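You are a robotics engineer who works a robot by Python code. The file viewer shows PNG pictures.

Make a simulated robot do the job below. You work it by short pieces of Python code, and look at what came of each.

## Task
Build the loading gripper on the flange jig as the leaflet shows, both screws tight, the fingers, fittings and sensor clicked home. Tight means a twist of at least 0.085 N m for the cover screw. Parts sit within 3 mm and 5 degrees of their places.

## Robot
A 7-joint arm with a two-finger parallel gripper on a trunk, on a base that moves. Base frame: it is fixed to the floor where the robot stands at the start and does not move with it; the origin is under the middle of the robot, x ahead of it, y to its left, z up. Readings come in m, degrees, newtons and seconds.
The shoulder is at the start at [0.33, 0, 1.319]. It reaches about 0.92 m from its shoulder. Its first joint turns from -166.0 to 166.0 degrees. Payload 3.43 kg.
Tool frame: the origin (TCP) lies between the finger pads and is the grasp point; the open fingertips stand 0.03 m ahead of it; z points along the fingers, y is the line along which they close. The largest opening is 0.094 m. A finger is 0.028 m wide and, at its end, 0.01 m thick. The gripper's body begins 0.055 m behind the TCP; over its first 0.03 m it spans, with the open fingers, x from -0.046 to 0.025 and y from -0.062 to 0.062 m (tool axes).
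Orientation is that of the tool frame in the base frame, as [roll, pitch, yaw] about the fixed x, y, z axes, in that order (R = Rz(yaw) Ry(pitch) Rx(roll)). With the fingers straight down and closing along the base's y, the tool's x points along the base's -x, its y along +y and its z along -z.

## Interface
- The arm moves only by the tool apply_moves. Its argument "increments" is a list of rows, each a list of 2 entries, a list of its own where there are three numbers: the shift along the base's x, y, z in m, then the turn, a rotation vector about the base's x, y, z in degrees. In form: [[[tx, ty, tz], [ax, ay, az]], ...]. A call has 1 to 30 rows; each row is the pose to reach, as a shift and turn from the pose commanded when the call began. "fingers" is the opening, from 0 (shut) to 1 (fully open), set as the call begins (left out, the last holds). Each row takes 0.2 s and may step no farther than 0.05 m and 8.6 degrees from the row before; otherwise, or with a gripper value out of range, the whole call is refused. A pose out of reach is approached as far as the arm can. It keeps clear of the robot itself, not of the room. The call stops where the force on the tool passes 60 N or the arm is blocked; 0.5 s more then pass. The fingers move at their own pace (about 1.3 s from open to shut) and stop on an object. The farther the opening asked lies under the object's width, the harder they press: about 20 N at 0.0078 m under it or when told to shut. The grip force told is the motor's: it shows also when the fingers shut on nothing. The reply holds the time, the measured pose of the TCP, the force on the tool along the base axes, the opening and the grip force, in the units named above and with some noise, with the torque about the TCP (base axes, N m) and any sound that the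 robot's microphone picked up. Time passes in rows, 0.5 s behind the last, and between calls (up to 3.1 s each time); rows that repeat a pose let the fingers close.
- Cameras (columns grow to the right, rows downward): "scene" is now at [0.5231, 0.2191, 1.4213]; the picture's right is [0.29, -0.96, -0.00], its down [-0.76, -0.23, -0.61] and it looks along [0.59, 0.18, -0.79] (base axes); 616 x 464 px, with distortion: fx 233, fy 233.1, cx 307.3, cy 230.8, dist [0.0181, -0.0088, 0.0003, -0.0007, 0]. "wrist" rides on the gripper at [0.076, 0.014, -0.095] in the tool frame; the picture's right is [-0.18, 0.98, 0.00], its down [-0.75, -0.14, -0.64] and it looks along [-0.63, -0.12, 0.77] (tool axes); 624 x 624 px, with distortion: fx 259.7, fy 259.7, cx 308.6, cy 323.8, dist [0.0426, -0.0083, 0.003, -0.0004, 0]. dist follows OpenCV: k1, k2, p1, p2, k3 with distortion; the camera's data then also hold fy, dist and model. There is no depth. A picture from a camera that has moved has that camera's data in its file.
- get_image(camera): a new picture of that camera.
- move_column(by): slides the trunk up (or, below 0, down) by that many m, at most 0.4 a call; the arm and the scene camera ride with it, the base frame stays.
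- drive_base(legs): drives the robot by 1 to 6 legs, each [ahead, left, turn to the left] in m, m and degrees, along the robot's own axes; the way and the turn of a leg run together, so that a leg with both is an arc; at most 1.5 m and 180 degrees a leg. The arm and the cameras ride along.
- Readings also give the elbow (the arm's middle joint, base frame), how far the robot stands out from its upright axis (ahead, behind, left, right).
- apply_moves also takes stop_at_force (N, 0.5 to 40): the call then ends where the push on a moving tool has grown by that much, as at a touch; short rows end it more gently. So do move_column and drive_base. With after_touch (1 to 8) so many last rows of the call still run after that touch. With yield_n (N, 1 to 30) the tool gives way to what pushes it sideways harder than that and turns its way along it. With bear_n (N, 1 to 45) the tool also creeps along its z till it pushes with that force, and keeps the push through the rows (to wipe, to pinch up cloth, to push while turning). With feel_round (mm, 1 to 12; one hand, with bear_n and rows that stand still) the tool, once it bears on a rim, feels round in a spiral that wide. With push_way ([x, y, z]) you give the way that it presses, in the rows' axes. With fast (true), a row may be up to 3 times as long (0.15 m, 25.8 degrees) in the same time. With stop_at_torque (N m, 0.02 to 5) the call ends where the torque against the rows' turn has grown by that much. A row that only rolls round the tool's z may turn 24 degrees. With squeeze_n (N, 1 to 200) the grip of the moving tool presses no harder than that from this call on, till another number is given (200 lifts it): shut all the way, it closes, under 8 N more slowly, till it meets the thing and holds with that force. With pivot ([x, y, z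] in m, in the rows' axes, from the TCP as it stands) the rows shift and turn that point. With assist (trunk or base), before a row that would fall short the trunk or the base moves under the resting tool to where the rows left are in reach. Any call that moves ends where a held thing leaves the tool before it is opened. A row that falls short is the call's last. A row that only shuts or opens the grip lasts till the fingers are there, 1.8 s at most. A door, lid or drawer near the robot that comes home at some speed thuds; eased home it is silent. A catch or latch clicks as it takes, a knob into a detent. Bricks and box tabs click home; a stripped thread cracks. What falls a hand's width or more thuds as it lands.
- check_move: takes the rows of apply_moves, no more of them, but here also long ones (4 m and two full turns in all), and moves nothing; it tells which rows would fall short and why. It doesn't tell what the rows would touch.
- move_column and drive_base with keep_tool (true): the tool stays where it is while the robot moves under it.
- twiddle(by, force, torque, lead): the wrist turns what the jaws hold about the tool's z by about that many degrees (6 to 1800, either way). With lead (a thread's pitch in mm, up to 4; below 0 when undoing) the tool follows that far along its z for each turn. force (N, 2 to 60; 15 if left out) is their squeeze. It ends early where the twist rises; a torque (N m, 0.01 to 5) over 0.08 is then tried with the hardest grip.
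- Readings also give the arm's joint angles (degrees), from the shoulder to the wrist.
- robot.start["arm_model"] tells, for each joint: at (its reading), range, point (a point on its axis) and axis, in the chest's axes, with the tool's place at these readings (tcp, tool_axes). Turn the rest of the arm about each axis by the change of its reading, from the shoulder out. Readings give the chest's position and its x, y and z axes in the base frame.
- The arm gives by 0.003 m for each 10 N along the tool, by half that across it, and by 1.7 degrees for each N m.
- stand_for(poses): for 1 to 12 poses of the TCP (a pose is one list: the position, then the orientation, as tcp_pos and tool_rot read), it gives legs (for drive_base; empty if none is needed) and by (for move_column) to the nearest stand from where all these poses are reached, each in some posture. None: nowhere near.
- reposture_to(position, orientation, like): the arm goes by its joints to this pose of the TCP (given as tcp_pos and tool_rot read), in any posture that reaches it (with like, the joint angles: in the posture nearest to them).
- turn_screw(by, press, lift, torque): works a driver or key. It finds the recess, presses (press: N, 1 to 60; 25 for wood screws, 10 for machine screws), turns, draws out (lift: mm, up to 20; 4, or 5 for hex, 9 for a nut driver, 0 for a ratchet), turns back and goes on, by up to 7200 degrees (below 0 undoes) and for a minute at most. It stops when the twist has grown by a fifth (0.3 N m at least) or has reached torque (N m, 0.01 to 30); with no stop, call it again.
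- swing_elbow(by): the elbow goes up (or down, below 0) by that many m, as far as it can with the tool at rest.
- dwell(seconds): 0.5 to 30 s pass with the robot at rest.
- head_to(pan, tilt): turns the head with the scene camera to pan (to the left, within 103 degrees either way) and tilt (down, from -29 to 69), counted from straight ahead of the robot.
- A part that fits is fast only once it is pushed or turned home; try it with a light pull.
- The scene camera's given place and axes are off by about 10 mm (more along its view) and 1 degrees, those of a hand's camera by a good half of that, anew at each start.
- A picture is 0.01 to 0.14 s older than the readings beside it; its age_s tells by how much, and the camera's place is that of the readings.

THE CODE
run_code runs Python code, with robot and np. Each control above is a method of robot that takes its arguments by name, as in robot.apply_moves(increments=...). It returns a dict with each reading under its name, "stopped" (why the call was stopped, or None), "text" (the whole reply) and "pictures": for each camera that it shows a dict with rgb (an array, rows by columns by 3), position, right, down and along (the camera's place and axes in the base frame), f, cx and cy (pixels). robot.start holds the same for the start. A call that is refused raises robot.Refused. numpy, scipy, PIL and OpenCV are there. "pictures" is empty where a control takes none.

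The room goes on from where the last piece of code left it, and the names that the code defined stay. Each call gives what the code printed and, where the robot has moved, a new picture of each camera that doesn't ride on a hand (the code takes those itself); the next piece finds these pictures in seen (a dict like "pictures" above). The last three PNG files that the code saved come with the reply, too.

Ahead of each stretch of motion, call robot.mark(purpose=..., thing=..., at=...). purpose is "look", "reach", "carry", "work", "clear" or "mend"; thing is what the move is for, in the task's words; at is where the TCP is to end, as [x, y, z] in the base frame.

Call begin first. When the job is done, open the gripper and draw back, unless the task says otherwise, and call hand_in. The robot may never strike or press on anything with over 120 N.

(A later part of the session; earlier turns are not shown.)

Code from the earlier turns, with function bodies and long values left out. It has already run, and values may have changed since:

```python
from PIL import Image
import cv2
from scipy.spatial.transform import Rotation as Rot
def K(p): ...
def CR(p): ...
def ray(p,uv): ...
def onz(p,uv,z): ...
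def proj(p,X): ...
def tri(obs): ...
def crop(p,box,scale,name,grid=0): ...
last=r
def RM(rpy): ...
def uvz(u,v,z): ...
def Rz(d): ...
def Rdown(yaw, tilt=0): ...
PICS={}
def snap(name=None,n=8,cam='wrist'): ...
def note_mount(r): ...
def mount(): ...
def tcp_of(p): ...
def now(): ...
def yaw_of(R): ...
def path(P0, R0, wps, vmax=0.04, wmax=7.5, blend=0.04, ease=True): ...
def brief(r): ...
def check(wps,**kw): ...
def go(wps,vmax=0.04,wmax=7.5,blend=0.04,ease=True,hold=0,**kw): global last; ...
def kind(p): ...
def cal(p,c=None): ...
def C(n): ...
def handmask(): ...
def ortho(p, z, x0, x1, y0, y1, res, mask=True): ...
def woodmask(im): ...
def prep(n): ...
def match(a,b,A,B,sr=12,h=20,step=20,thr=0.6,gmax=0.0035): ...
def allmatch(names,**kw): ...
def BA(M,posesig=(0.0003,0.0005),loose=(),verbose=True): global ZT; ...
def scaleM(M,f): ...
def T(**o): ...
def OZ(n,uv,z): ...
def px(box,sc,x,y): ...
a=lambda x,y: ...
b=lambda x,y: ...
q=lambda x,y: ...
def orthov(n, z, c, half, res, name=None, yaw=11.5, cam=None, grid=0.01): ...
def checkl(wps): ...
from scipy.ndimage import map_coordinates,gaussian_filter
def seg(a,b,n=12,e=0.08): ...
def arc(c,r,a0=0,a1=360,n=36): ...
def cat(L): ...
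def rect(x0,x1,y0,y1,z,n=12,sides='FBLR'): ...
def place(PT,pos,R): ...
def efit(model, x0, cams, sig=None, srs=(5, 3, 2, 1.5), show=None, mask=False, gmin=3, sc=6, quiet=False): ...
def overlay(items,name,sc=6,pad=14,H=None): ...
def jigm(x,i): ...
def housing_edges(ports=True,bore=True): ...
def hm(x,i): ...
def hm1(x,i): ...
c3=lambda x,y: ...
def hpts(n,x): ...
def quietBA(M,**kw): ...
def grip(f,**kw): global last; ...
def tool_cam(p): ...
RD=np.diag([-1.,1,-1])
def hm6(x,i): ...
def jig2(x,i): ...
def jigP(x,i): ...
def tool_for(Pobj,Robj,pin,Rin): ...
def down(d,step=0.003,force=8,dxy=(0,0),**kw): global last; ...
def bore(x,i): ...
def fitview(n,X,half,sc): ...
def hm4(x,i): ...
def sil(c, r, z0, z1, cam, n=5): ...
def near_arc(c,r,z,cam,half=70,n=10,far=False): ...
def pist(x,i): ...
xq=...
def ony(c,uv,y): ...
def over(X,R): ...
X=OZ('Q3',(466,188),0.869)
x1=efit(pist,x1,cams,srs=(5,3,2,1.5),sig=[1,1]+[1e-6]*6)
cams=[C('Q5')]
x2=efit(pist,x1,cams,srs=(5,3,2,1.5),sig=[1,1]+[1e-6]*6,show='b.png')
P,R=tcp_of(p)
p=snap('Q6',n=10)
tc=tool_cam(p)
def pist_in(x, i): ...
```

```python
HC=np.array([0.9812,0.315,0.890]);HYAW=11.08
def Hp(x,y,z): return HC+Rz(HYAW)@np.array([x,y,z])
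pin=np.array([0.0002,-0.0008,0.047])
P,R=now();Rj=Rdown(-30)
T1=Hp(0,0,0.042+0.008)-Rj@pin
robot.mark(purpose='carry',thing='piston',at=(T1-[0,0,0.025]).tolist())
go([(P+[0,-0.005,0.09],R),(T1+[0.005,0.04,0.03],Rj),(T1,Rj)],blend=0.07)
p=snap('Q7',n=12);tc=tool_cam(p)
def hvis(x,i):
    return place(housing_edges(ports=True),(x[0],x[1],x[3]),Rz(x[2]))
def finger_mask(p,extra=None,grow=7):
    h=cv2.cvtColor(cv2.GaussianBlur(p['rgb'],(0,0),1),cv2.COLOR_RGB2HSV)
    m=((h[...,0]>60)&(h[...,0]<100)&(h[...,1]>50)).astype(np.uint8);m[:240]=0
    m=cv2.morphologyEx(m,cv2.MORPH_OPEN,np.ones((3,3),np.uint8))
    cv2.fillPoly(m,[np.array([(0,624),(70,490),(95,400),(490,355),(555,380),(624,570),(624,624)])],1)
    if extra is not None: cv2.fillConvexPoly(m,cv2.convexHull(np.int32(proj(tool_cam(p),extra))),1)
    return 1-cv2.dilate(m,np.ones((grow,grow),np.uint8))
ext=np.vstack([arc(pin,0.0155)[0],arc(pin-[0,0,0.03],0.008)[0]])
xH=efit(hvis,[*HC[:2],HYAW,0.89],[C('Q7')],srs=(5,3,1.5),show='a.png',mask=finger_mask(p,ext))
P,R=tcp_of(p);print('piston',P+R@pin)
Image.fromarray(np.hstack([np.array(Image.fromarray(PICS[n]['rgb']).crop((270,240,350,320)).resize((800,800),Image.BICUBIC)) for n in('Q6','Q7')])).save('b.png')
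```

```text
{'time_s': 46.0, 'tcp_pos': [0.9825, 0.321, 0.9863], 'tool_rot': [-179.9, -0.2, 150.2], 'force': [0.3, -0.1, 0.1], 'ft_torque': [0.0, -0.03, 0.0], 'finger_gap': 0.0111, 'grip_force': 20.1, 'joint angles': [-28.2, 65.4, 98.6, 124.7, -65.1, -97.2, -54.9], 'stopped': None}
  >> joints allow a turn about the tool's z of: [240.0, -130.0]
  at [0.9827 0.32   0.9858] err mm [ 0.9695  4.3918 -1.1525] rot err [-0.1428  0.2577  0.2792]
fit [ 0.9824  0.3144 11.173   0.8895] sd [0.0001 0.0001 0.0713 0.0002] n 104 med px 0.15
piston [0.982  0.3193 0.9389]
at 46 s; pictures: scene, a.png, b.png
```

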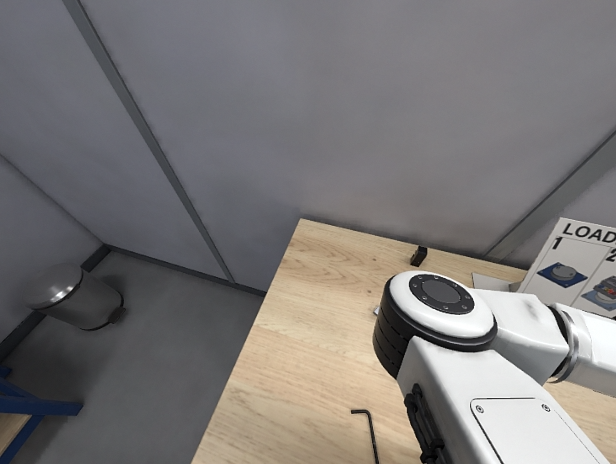

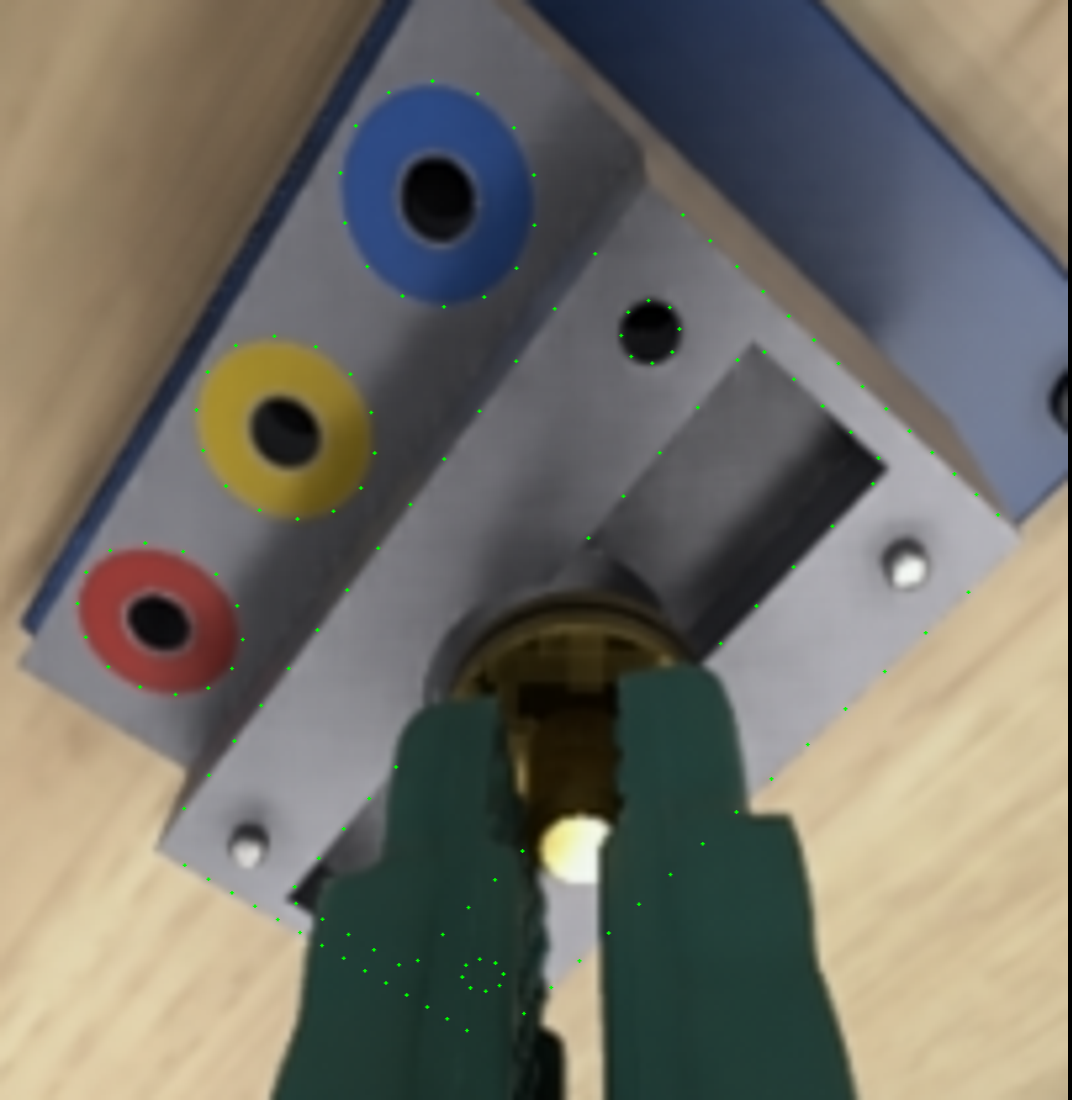

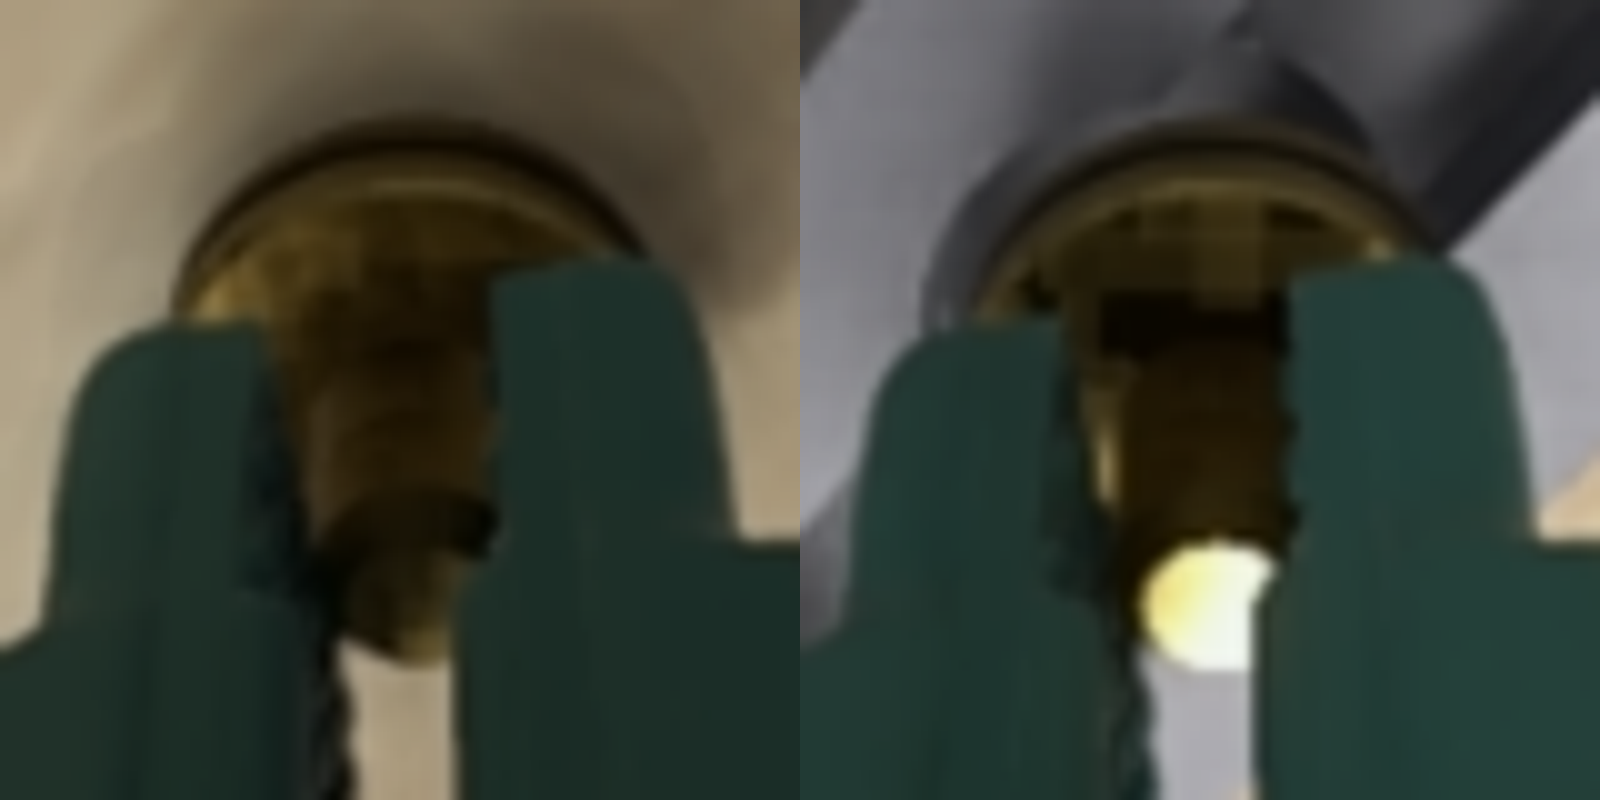

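```python
print(onz(tc,(311.0,300.0),0.019)*1e3)
r=robot.dwell(seconds=0.5);brief(r)
p=snap('Q8',n=10)
xH=efit(hvis,xH,[C('Q8')],srs=(5,3,1.5),mask=finger_mask(p,ext))
P,R=tcp_of(p);print('piston',P+R@pin)
```

```text
[-0.0372 -1.0453 19.    ]
{'time_s': 46.5, 'tcp_pos': [0.9828, 0.321, 0.9866], 'tool_rot': [-179.9, -0.2, 150.2], 'force': [0.2, 0.1, -0.8], 'ft_torque': [-0.04, -0.01, 0.03], 'finger_gap': 0.0111, 'grip_force': 20.2, 'joint angles': [-28.2, 65.4, 98.6, 124.8, -65.2, -97.2, -54.9], 'stopped': None}
  >> mean force: [0.02, 0.31, -0.61]
fit [ 0.9824  0.3145 11.218   0.8895] sd [0.0001 0.0001 0.0731 0.0002] n 107 med px 0.21
piston [0.9823 0.3192 0.9392]
at 47 s; pictures: scene
```

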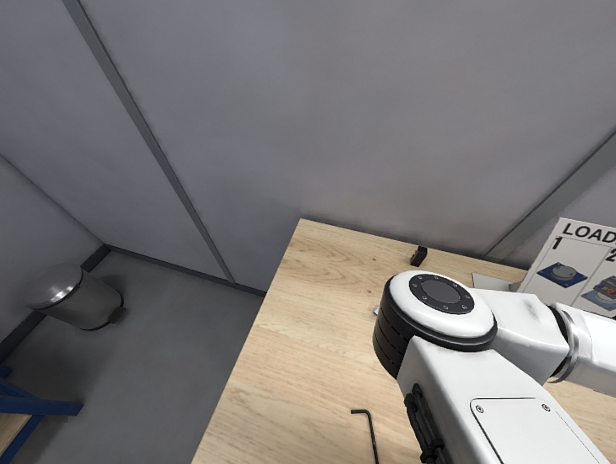

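```python
pin=np.array([0.0,-0.001,0.047])
def HP(xH,x,y,z): return np.array([xH[0],xH[1],xH[3]])+Rz(xH[2])@np.array([x,y,z])
go([(HP(xH,0,0,0.0445)-Rj@pin,Rj)],vmax=0.01)
p=snap('Q9',n=10)
xH=efit(hvis,xH,[C('Q9')],srs=(5,3,1.5),mask=finger_mask(p,ext))
P,R=tcp_of(p);print('piston - bore mm',(P+R@pin-HP(xH,0,0,0.042))*1e3)
```

```text
{'time_s': 47.4, 'tcp_pos': [0.9819, 0.3134, 0.9826], 'tool_rot': [179.7, 0.1, 149.6], 'force': [-0.1, -0.6, -0.3], 'ft_torque': [0.03, 0.01, 0.01], 'finger_gap': 0.0111, 'grip_force': 19.8, 'joint angles': [-26.9, 65.1, 98.9, 124.3, -64.2, -97.2, -55.2], 'stopped': None}
  >> joints allow a turn about the tool's z of: [240.0, -130.0]
  at [0.9826 0.3154 0.9817] err mm [-0.3165  0.1007  0.7567] rot err [ 0.2829 -0.2431 -0.3601]
fit [ 0.9826  0.3162 10.9489  0.889 ] sd [0.0001 0.     0.0708 0.0002] n 97 med px 0.18
piston - bore mm [-0.3304 -1.3675  3.7586]
at 47 s; pictures: scene
```

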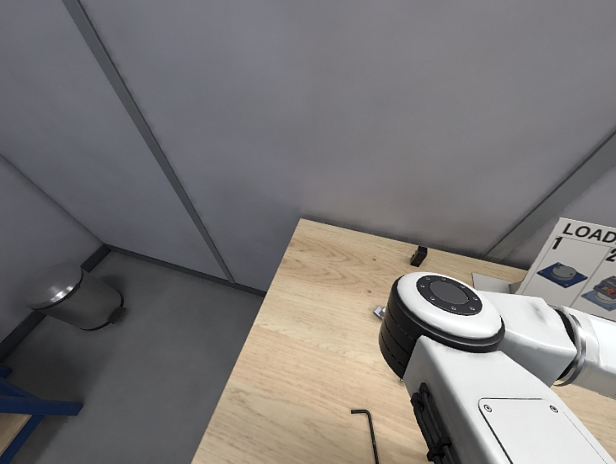

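```python
def insert(dxy,d0,d,force=5,step=0.003,**kw):
    global last
    n=max(1,int(np.ceil((d-d0)/step)));rows=[[[dxy[0],dxy[1],-d0],[0,0,0]]]+[[[dxy[0],dxy[1],-(d0+(d-d0)*(i+1)/n)],[0,0,0]] for i in range(n)]
    P0,_=now();last=robot.apply_moves(increments=rows,stop_at_force=force,**kw);brief(last);P,R=now();print('  moved mm',(P-P0)*1e3,'at',P);return last
insert((0.0003,0.0012),0.0015,0.0225,force=4)
p=snap('Q10',n=10)
xH=efit(hvis,xH,[C('Q10')],srs=(5,3,1.5),mask=finger_mask(p,ext))
P,R=tcp_of(p);print('piston - bore mm',(P+R@pin-HP(xH,0,0,0.042))*1e3)
crop(p,(200,180,440,380),4,'a.png',20)
```

```text
{'time_s': 49.8, 'tcp_pos': [0.9843, 0.3172, 0.9629], 'tool_rot': [179.7, 0.1, 149.7], 'force': [0.8, 1.2, -0.7], 'ft_torque': [-0.02, -0.04, -0.03], 'finger_gap': 0.0111, 'grip_force': 20.5, 'joint angles': [-27.7, 64.4, 101.6, 122.9, -62.1, -94.9, -54.2], 'stopped': "stopped in row 8: the force on the tool changed by as much as was asked; the commanded pose now lies on the row's line, as far along as the tool got"}
  >> joints allow a turn about the tool's z of: [240.0, -130.0]
  >> stopped in row 8: the force on the tool changed by as much as was asked; the commanded pose now lies on the row's line, as far along as the tool got
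  moved mm [ -0.5406  -1.3328 -19.9452] at [0.982  0.3141 0.9618]
fit [ 0.9805  0.3164 11.2539  0.8904] sd [0.0001 0.0001 0.0945 0.0002] n 47 med px 0.11
piston - bore mm [  1.2423  -2.9781 -17.6009]
at 50 s; pictures: scene, a.png
```

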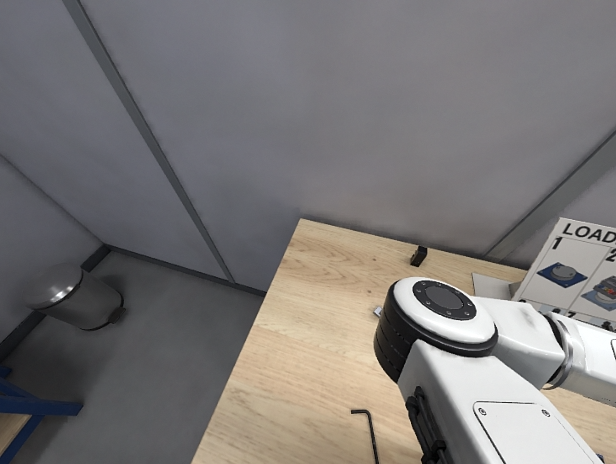

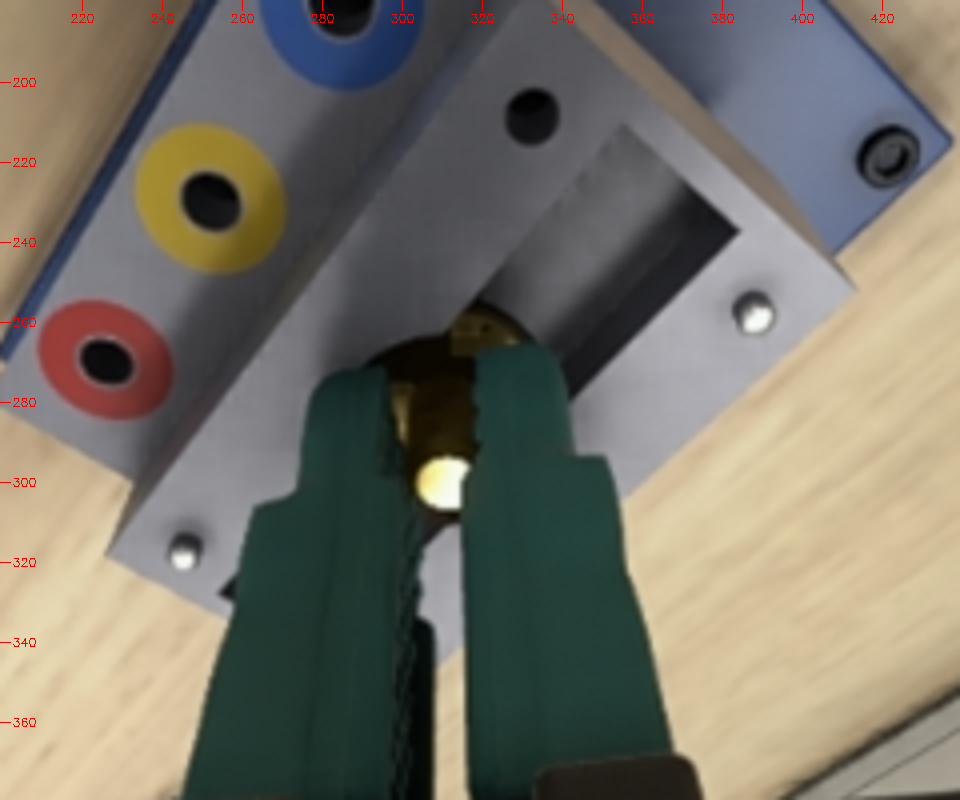

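```python
def coarse(model,x,c,mask=None,rng=0.005,step=0.0005,i=0,yaws=(0,),iy=2):
    g=np.sqrt(gaussian_filter(c['rgb'].astype(float),(0.9,0.9,0))+2)*16;gy,gx=np.gradient(g,axis=(0,1));best=(-1,None)
    for dyaw in yaws:
        y=np.array(x,float);y[iy]+=dyaw
        P,Tn=model(y,i);uv=proj(c,P);t=proj(c,P+Tn*2e-4)-uv;t/=np.linalg.norm(t,axis=1)[:,None]+1e-12
        Jx=(proj(c,P+[0.001,0,0])-uv)*1e3;Jy=(proj(c,P+[0,0.001,0])-uv)*1e3
        for dx in np.arange(-rng,rng+1e-9,step):
            for dy in np.arange(-rng,rng+1e-9,step):
                q=np.clip(np.round(uv+Jx*dx+Jy*dy).astype(int),0,[g.shape[1]-1,g.shape[0]-1])
                e=np.linalg.norm(-gx[q[:,1],q[:,0]]*t[:,1:2]+gy[q[:,1],q[:,0]]*t[:,0:1],axis=1)
                e=np.minimum(e,25)
                if mask is not None: e=e*mask[q[:,1],q[:,0]]
                if e.sum()>best[0]: z=y.copy();z[0]+=dx;z[1]+=dy;best=(e.sum(),z)
    return best[1]
def fit_house(n,ext=None,model=None,show=None,quiet=False):
    model=model or hvis;mk=finger_mask(PICS[n],ext)
    x=coarse(model,[*HC[:2],HYAW,0.89],C(n),mk)
    return efit(model,x,[C(n)],srs=(3,2,1.5),mask=mk,show=show,quiet=quiet)
for n in('Q7','Q9','Q10'):
    xH=fit_house(n,ext);P,R=tcp_of(PICS[n]);print(n,'piston - bore mm',(P+R@pin-HP(xH,0,0,0.042))*1e3)
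robot.mark(purpose='clear',thing='piston',at=(P+[0,0,0.04]).tolist())
grip(0.25)
p=snap('Q11',n=6);crop(p,(200,180,440,380),4,'a.png',20)
```

```text
fit [ 0.9824  0.3144 11.1967  0.8896] sd [0.0001 0.0001 0.0727 0.0002] n 107 med px 0.18
Q7 piston - bore mm [-0.3679  4.4777  7.3067]
fit [ 0.9827  0.3162 10.9669  0.8889] sd [0.0001 0.     0.0686 0.0002] n 99 med px 0.19
Q9 piston - bore mm [-0.3781 -1.3577  3.8791]
fit [ 0.9815  0.3135 10.929   0.8891] sd [0.0001 0.     0.0676 0.0002] n 88 med px 0.2
Q10 piston - bore mm [  0.2819  -0.0431 -16.2938]
{'time_s': 50.5, 'tcp_pos': [0.9845, 0.3173, 0.9626], 'tool_rot': [179.7, 0.1, 149.7], 'force': [0.4, 0.4, 0.6], 'ft_torque': [-0.01, 0.0, 0.03], 'finger_gap': 0.0232, 'grip_force': 0.1, 'joint angles': [-27.7, 64.3, 101.7, 122.8, -62.1, -94.9, -54.1], 'stopped': None}
  >> mean force: [0.09, 0.03, 0.19]
  >> joints allow a turn about the tool's z of: [240.0, -130.0]
at 51 s; pictures: scene, a.png
```

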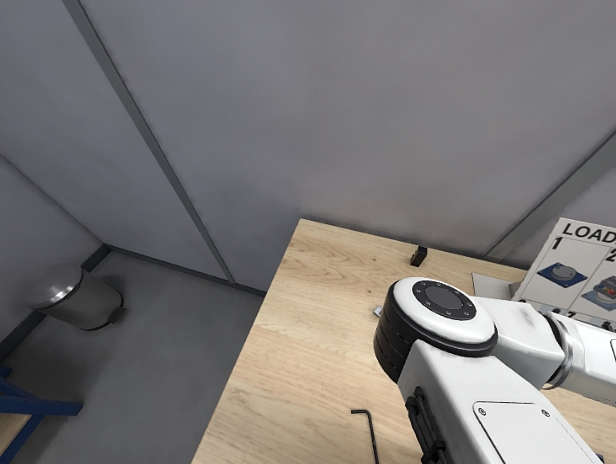

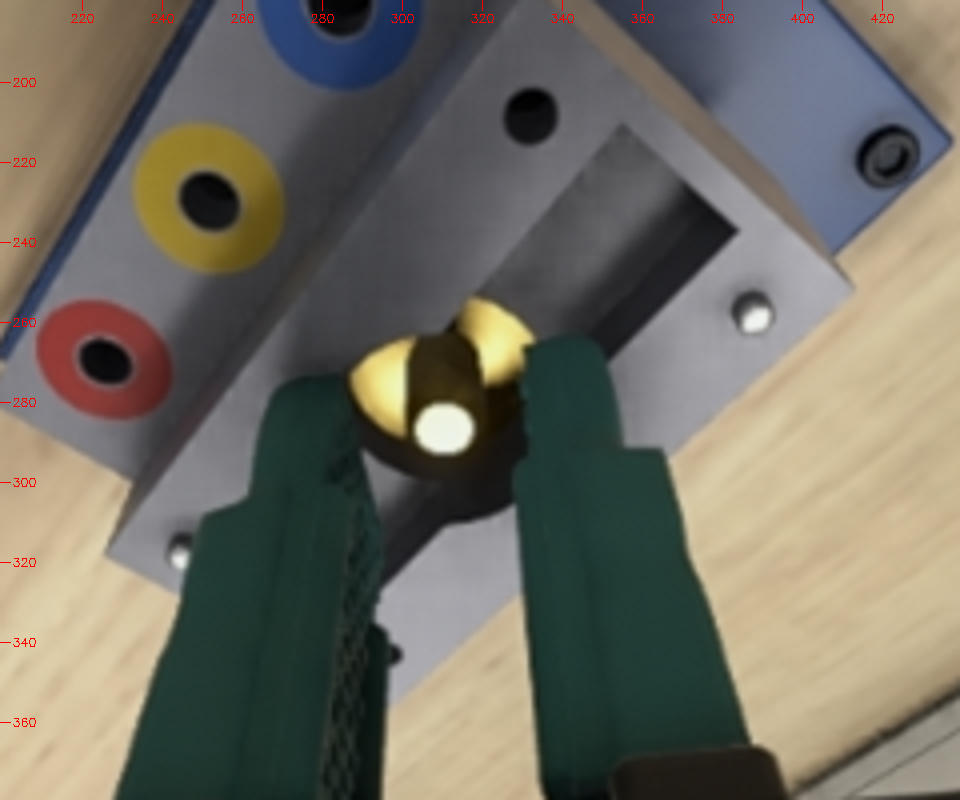

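```python
c=C('Q11');xH=fit_house('Q11',None,quiet=True);o,d=ray(c,(310.1,286.1));X0=HP(xH,0,0,0);t=((X0-o)[:2]@d[:2])/(d[:2]@d[:2]);print('stem top above housing bottom',(o+d*t-X0)*1e3)
Xa=np.array([1.106,0.667,0.875])
Image.fromarray(np.hstack([fitview('A1',Xa,30,10),fitview('J2',Xa,36,8+0)[:576].repeat(1,0) if 0 else np.pad(fitview('J2',Xa,36,8),((0,24),(0,0),(0,0))),fitview('S2',Xa,15,20)])).save('a.png')
W1r=np.ascontiguousarray(PICS['W1']['rgb'][::-1,::-1])
crop(W1r,(300,222,440,300),11,'b.png')
crop(PICS['S0'],(355,95,440,150),18,'c.png')
```

```text
stem top above housing bottom [-0.1593 -0.1892 39.8201]
A1 box 288 212 scale 10
J2 box 524 276 scale 8
S2 box 365 297 scale 20
at 51 s; pictures: a.png, b.png, c.png
```

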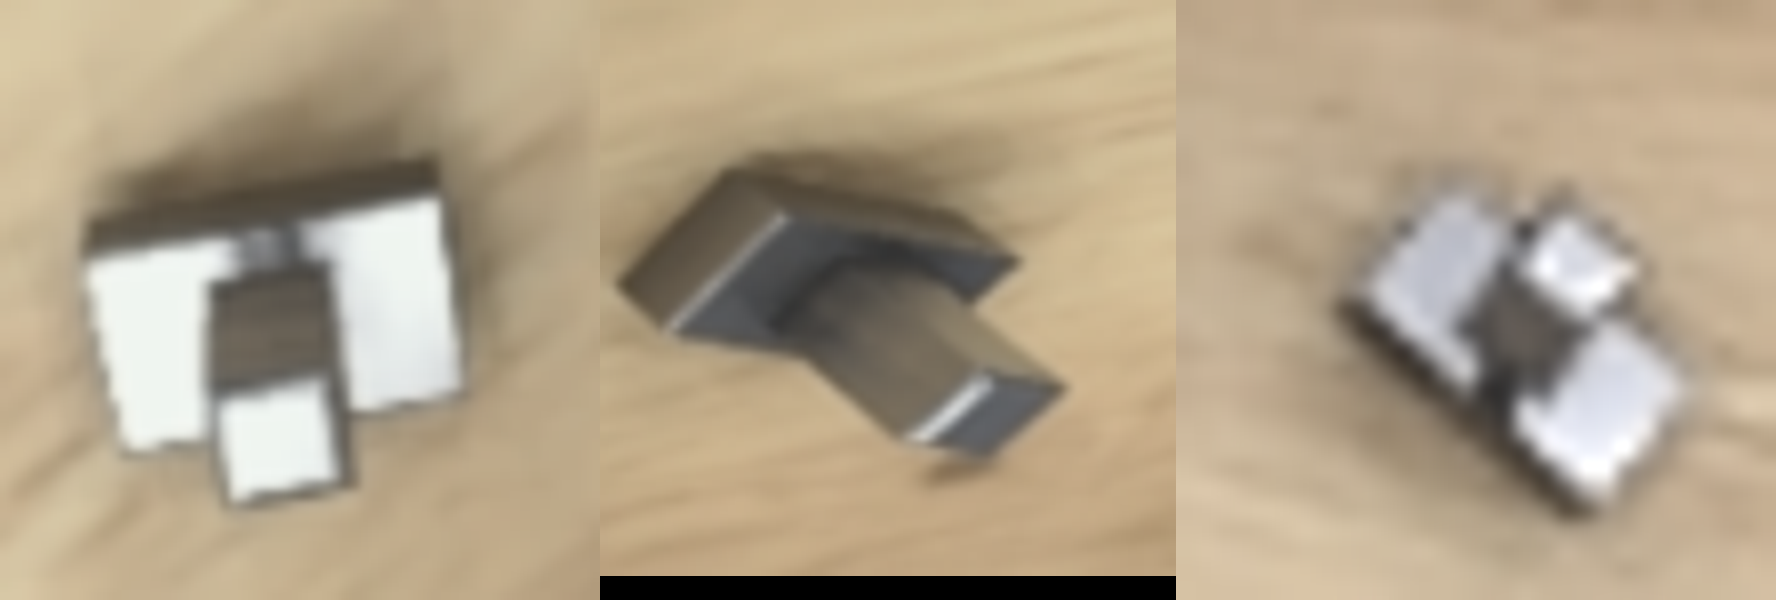

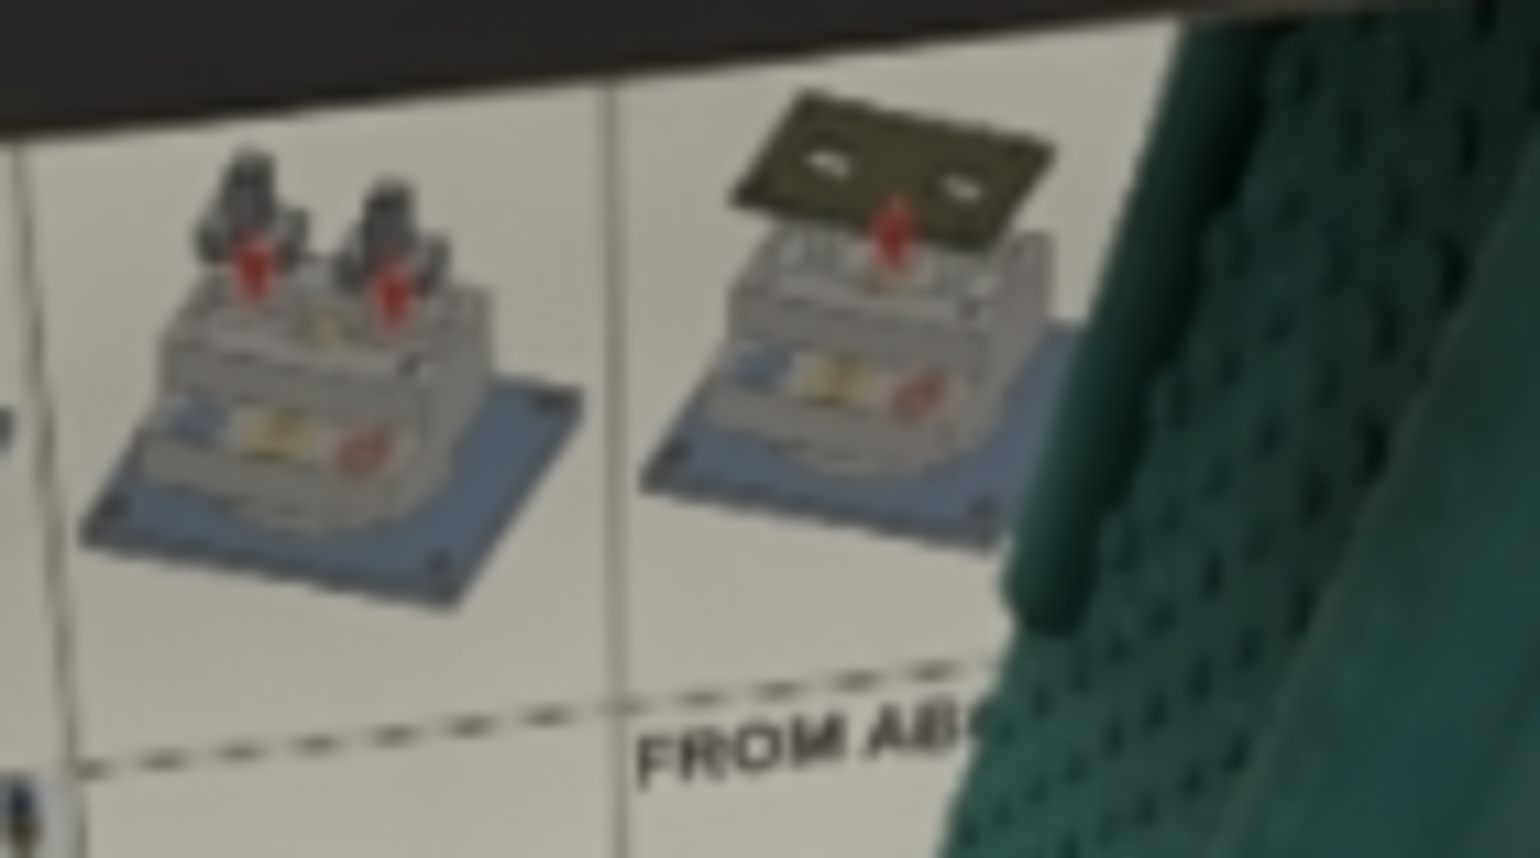

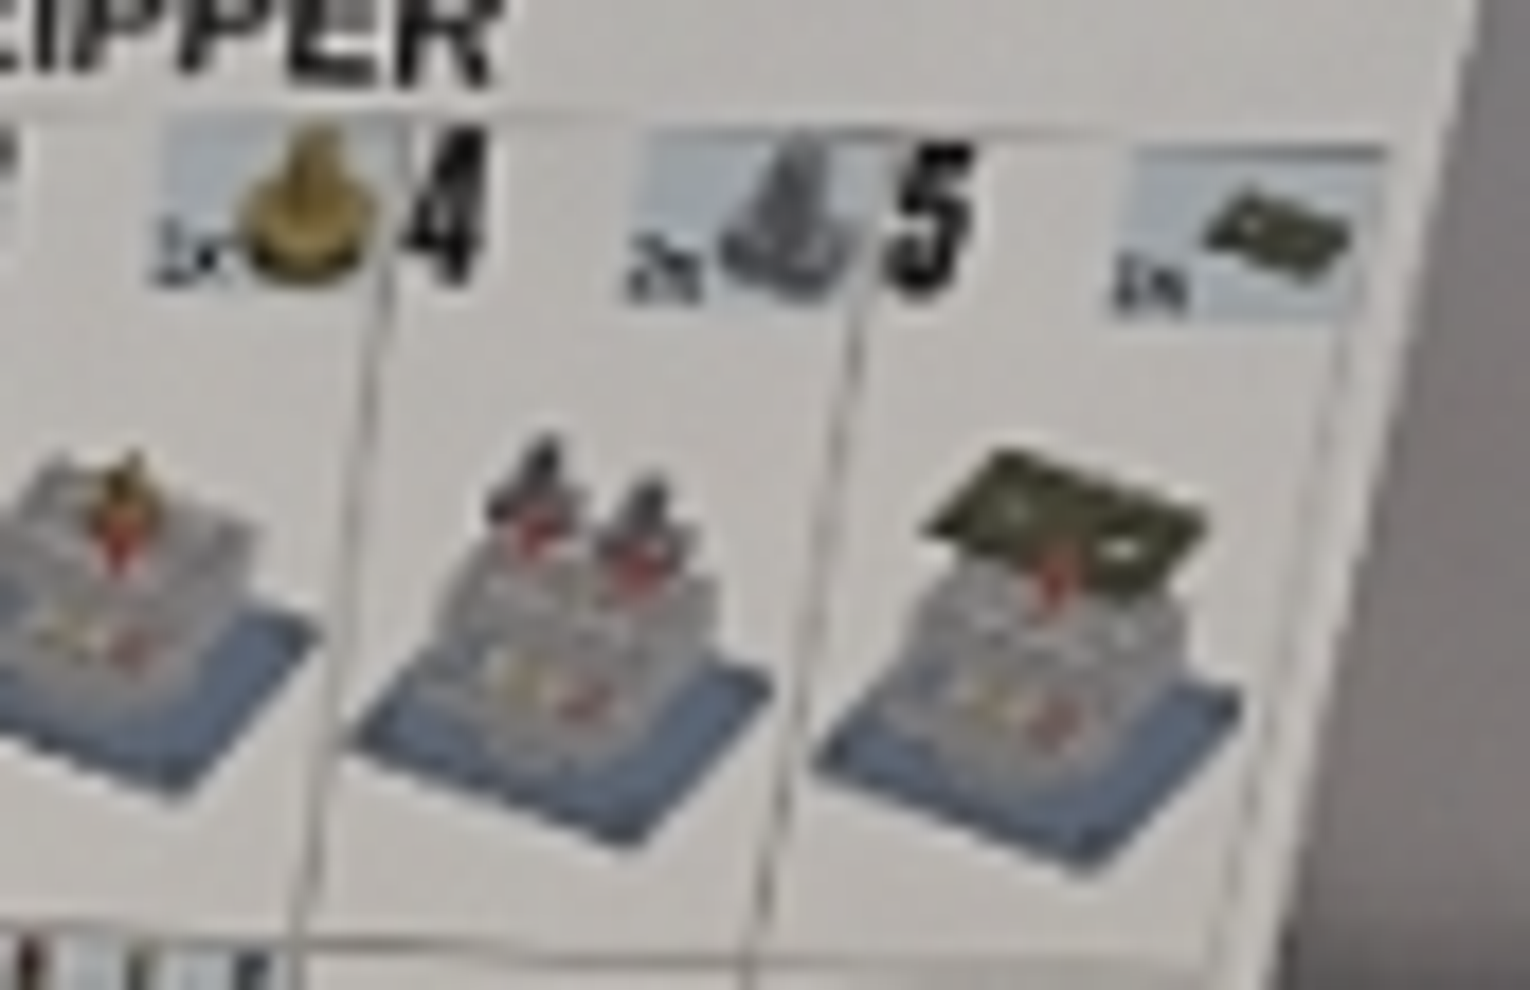

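```python
a=lambda x,y:px((288,212),10,x,y);b=lambda x,y:px((524,276),8,x-600,y)
print(T(A1=a(86,259),J2=b(787,212)),T(A1=a(443,195),J2=b(1022,260)),T(A1=a(122,457),J2=b(668,334)),T(A1=a(228,510),J2=b(925,447)))
def slide_edges(a,b,h,pa,pb,H,cam,base_sides='FBLR'):
    L=rect(-a,a,-b,b,h,7,base_sides)+rect(-pa,pa,-pb,pb,H,4)
    return L
cams=[C('A1'),C('J2')]
def slm(x,i):
    cx,cy,yaw,z0,a,b,h,pa,pb,H,ch=x
    if i==0: L=rect(-a,a,-b,b,h,7,'LR')+[seg((-a,-b,h),(-a,-0.006,h),4),seg((-a,b,h),(-a,0.006,h),4),seg((a,-b,h),(a,-0.008,h),4),seg((a,b,h),(a,0.008,h),4),seg((-a,-b,0),(-a,b,0),8),seg((-pa,-pb,h+.002),(-pa,-pb,H-.004),4),seg((-pa,pb,h+.002),(-pa,pb,H-.004),4)]+rect(-pa+ch,pa-ch,-pb+ch,pb-ch,H,4)
    else: L=rect(-a,a,-b,b,h,7,'FR')+[seg((-a,-b,0),(a,-b,0),6),seg((a,-b,0),(a,-b,h),4),seg((a,-b,h),(a,-.004,h),4),seg((a*0-a,b,h),(-0.001,b,h),3),seg((pa,-pb,h+.008),(pa,-pb,H-.003),5),seg((-pa,pb,h+.008),(-pa,pb,H-.003),5)]
    return place(cat(L),(cx,cy,z0),Rz(yaw))
xs=efit(slm,[1.1055,0.6655,-18,0.860,0.0095,0.016,0.0115,0.005,0.005,0.038,0.001],cams,show='a.png',sc=12,srs=(3,2,1.5),sig=[1,1,30,0.0005,1,1,1,1,1,1,1])
cams=[C('A1'),C('J1'),C('J2'),C('W1')]
def covm(x,i):
    cx,cy,yaw,z,a,b,wy,wa,wb,hx,hy,r1,r2=x
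    L=rect(-a,a,-b,b,0,10)+sum([rect(-wa,wa,s*wy-wb,s*wy+wb,0,4) for s in(-1,1)],[])+[arc((-s*hx,s*hy,0),r1,n=8) for s in(-1,1)]+[arc((s*hx,s*hy,0),r2,n=8) for s in(-1,1)]
    return place(cat(L),(cx,cy,z),Rz(yaw))
print(T(A1=(168.5,181.5),J2=(518.5,224.5)),T(A1=(209.5,220.7),J2=(508.5,266.3)),T(A1=(159,272.5),J1=(517,289),W1=(536.7,179.7)),T(A1=(119,243),J1=(526,252.7),W1=(548.7,146.7)))
```

```text
(array([1.0934, 0.6502, 0.8718]), np.float64(0.0)) (array([1.1033, 0.6819, 0.8721]), np.float64(0.2)) (array([1.1119, 0.6437, 0.8726]), np.float64(0.1)) (array([1.1105, 0.6563, 0.8978]), np.float64(0.1))
fit [  1.1052   0.6637 -17.3217   0.8611   0.0114   0.0164   0.0118   0.0051   0.0052   0.0398   0.0006] sd [0.0001 0.0001 0.3998 0.0002 0.0001 0.0001 0.0002 0.0002 0.0001 0.0004 0.0002] n 94 med px 0.14
(array([1.0067, 0.585 , 0.8788]), np.float64(0.2)) (array([1.0444, 0.5924, 0.8782]), np.float64(0.3)) (array([1.0597, 0.5142, 0.8781]), np.float64(0.6)) (array([1.0221, 0.5065, 0.8784]), np.float64(0.6))
at 51 s; pictures: a.png
```

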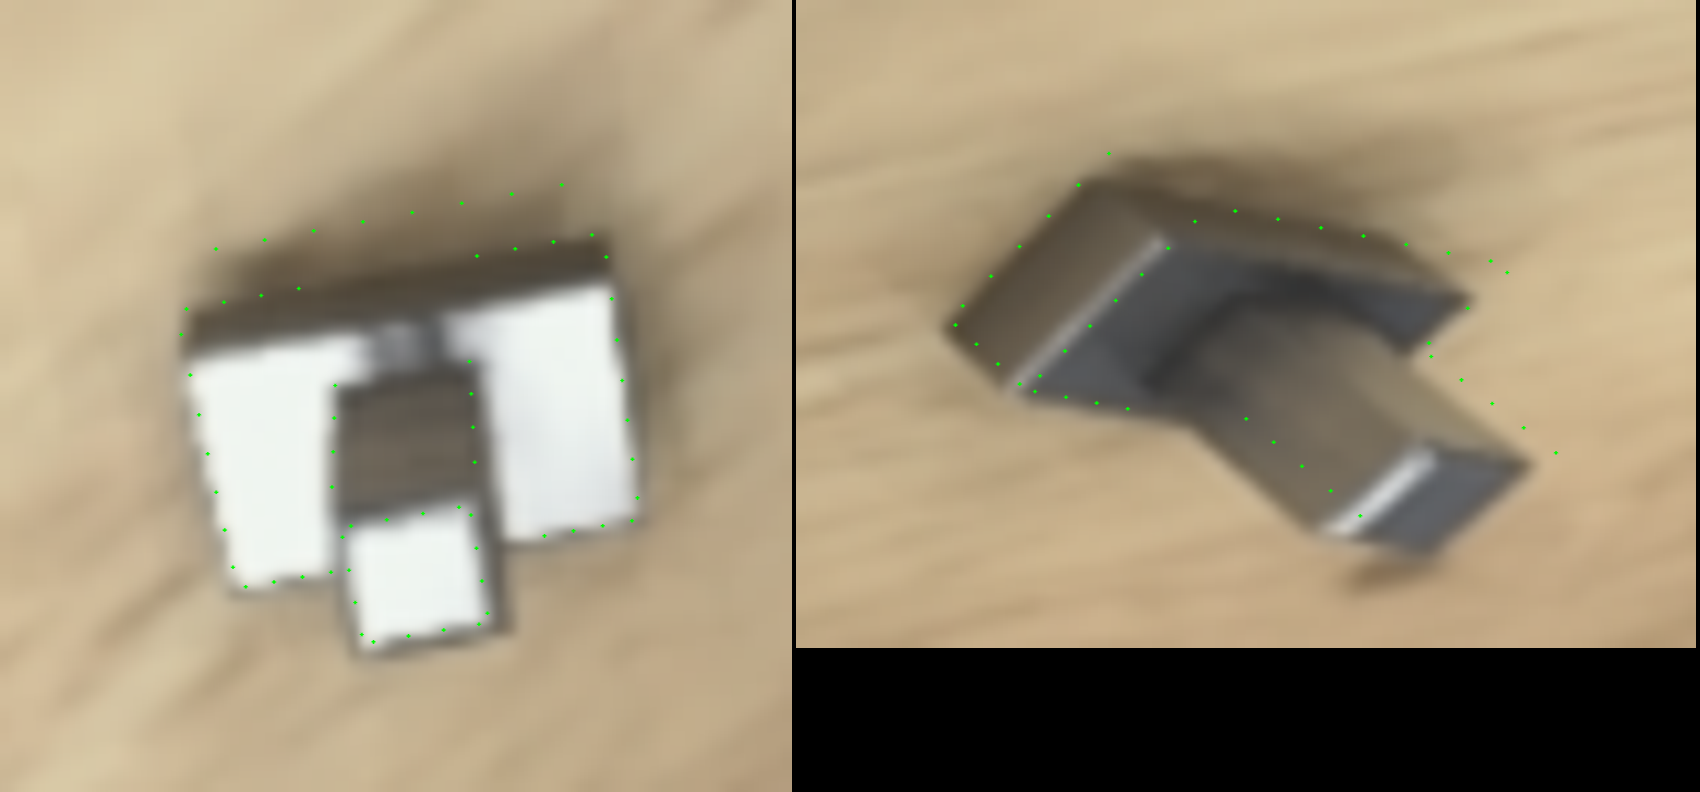

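```python
cams=[C('A1'),C('J1'),C('J2'),C('W1')]
xc=efit(covm,[1.0332,0.5495,11.1,0.8784,0.028,0.05,0.026,0.0065,0.009,0.019,0.04,0.0033,0.0027],cams,show='b.png',srs=(3,2,1.5),mask=False,sc=4)
P,R=now();SA=np.array([1.1076,0.6628]);Rs=Rdown(-17.5)
robot.mark(purpose='reach',thing='first slide',at=[*SA,0.908])
go([(P+[0,0,0.045],R),(np.array([1.095,0.62,1.0]),Rs),over([*SA,0.945],Rs)],blend=0.06,fingers=0.32)
p=snap('R1',n=10)
crop(p,(220,180,400,340),6,'a.png',20)
```

```text
fit [ 1.0332  0.5496 11.0589  0.8784  0.028   0.05    0.026   0.0062  0.0091  0.0189  0.04    0.0027  0.0022] sd [0.     0.     0.0542 0.     0.0001 0.0001 0.0001 0.0001 0.0001 0.0001 0.0001 0.0001 0.0001] n 339 med px 0.19
{'time_s': 53.8, 'tcp_pos': [1.107, 0.6676, 0.9443], 'tool_rot': [179.9, 0.0, 162.4], 'force': [-0.6, 0.2, -0.3], 'ft_torque': [-0.02, 0.0, 0.01], 'finger_gap': 0.0303, 'grip_force': 0.1, 'joint angles': [-66.3, 72.5, 100.0, 94.5, -71.5, -81.8, -1.4], 'stopped': None}
  >> joints allow a turn about the tool's z of: [170.0, -190.0]
  at [1.107  0.6674 0.9439] err mm [-0.8159  3.7888 -1.0925] rot err [ 0.0566 -0.0751 -0.009 ]
at 54 s; pictures: scene, b.png, a.png
```

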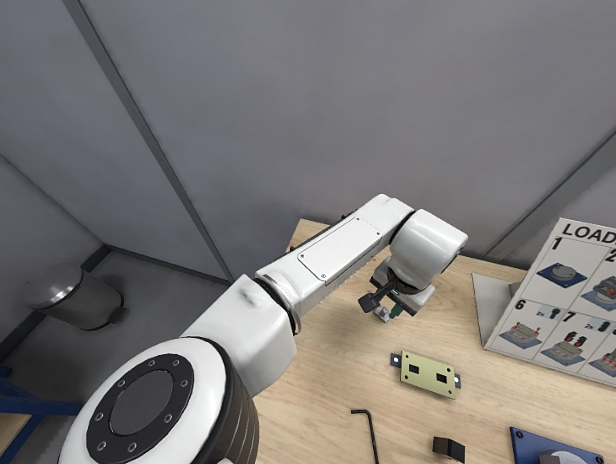

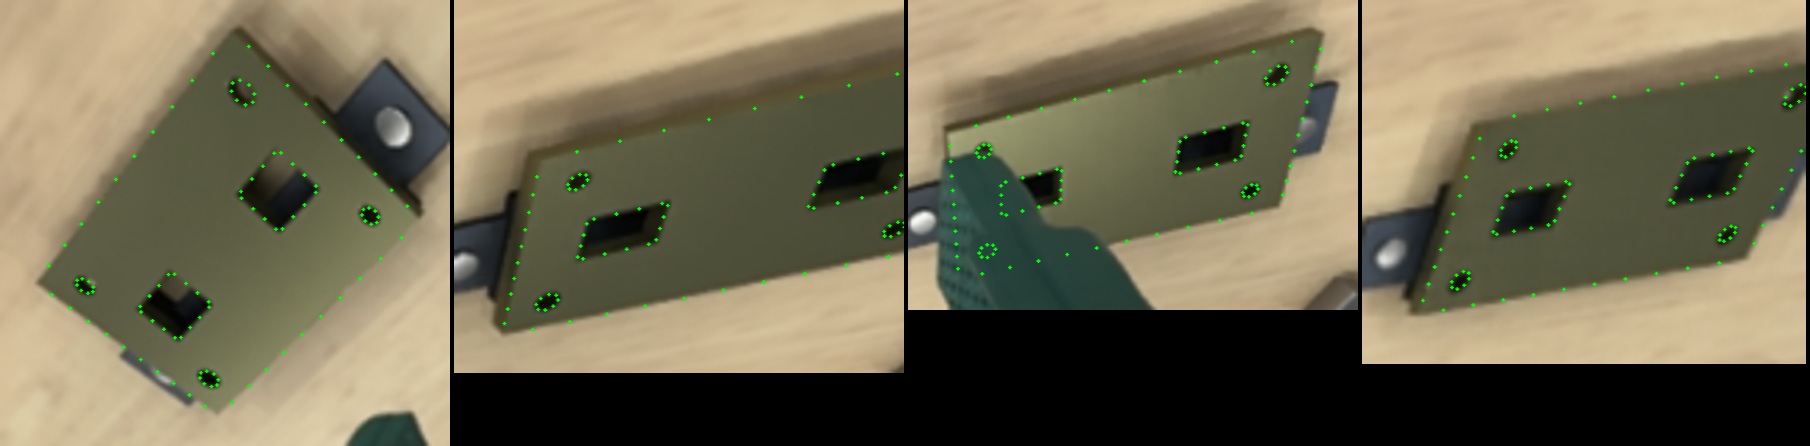

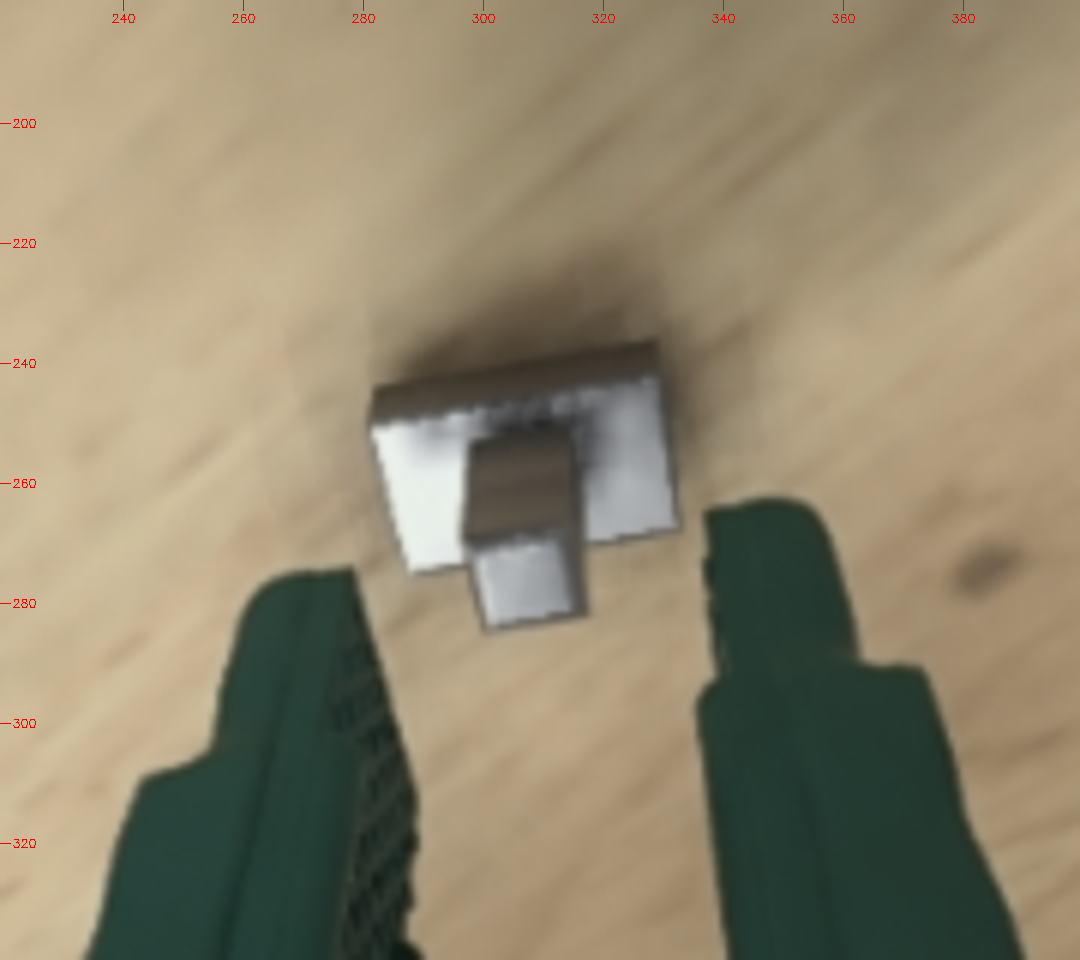

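```python
def slide_pts(a=0.0097,b=0.0167,h=0.0117,pa=0.0055,pb=0.0055,H=0.040,part='all'):
    L=rect(-a,a,-b,b,h,7,'LR')+[seg((-a,-b,h),(-a,b,h),10),seg((a,-b,h),(a,-0.008,h),4),seg((a,b,h),(a,0.008,h),4),seg((-a,-b,0),(-a,b,0),10),seg((-pa,-pb,h+.002),(-pa,-pb,H-.004),5),seg((pa,pb,h+.012),(pa,pb,H-.003),4),seg((pa-.0007,-pb+.001,H),(pa-.0007,pb-.001,H),4)]
    return cat(L)
def slm(x,i): return place(slide_pts(*x[4:]),(x[0],x[1],x[3]),Rz(x[2]))
x0=[1.1076,0.6628,-17.5,0.860,0.0097,0.0167,0.0117,0.0055,0.0055,0.040]
x0=coarse(slm,x0,C('R1'),rng=0.004)
xs=efit(slm,x0,[C('R1')],show='a.png',sc=14,srs=(2,1.5),sig=[1,1,30,1e-5,1,1,1,0.0003,1,0.001])
SD=xs[4:].copy()
Rs=Rdown(xs[2])
go([over([xs[0],xs[1],0.860+0.0165+0.030],Rs)],vmax=0.02)
p=snap('R2',n=10)
def sl3(x,i): return place(slide_pts(*SD),(x[0],x[1],x[3]),Rz(x[2]))
x=efit(sl3,coarse(sl3,xs[:4],C('R2'),rng=0.004),[C('R2')],show='b.png',sc=14,srs=(2,1.5),sig=[1,1,30,0.001])
P,R=tcp_of(p);print('slide in tool',R.T@(np.array([x[0],x[1],x[3]])-P)*1e3,x[2]-yaw_of(R))
```

```text
fit [  1.1073   0.6633 -17.2965   0.86     0.0093   0.0163   0.0118   0.0052   0.0059   0.0381] sd [0.0001 0.0001 0.2943 0.     0.0001 0.0001 0.0003 0.0006 0.0002 0.0011] n 64 med px 0.09
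{'time_s': 55.0, 'tcp_pos': [1.1078, 0.6627, 0.9086], 'tool_rot': [180.0, 0.0, 163.1], 'force': [0.1, 0.0, 0.5], 'ft_torque': [0.0, -0.01, -0.01], 'finger_gap': 0.0303, 'grip_force': 0.1, 'joint angles': [-65.6, 69.9, 102.7, 91.9, -69.0, -78.7, -1.5], 'stopped': None}
  >> joints allow a turn about the tool's z of: [170.0, -200.0]
  at [1.1073 0.6632 0.9077] err mm [-0.1775 -0.8852  1.1711] rot err [-0.0038  0.021   0.3626]
fit [  1.1091   0.6628 -16.5653   0.858 ] sd [0.0003 0.0002 0.4737 0.0005] n 45 med px 0.16
slide in tool [-1.8493  0.1729 49.6682] 0.36862837654401304
at 55 s; pictures: scene, a.png, b.png
```

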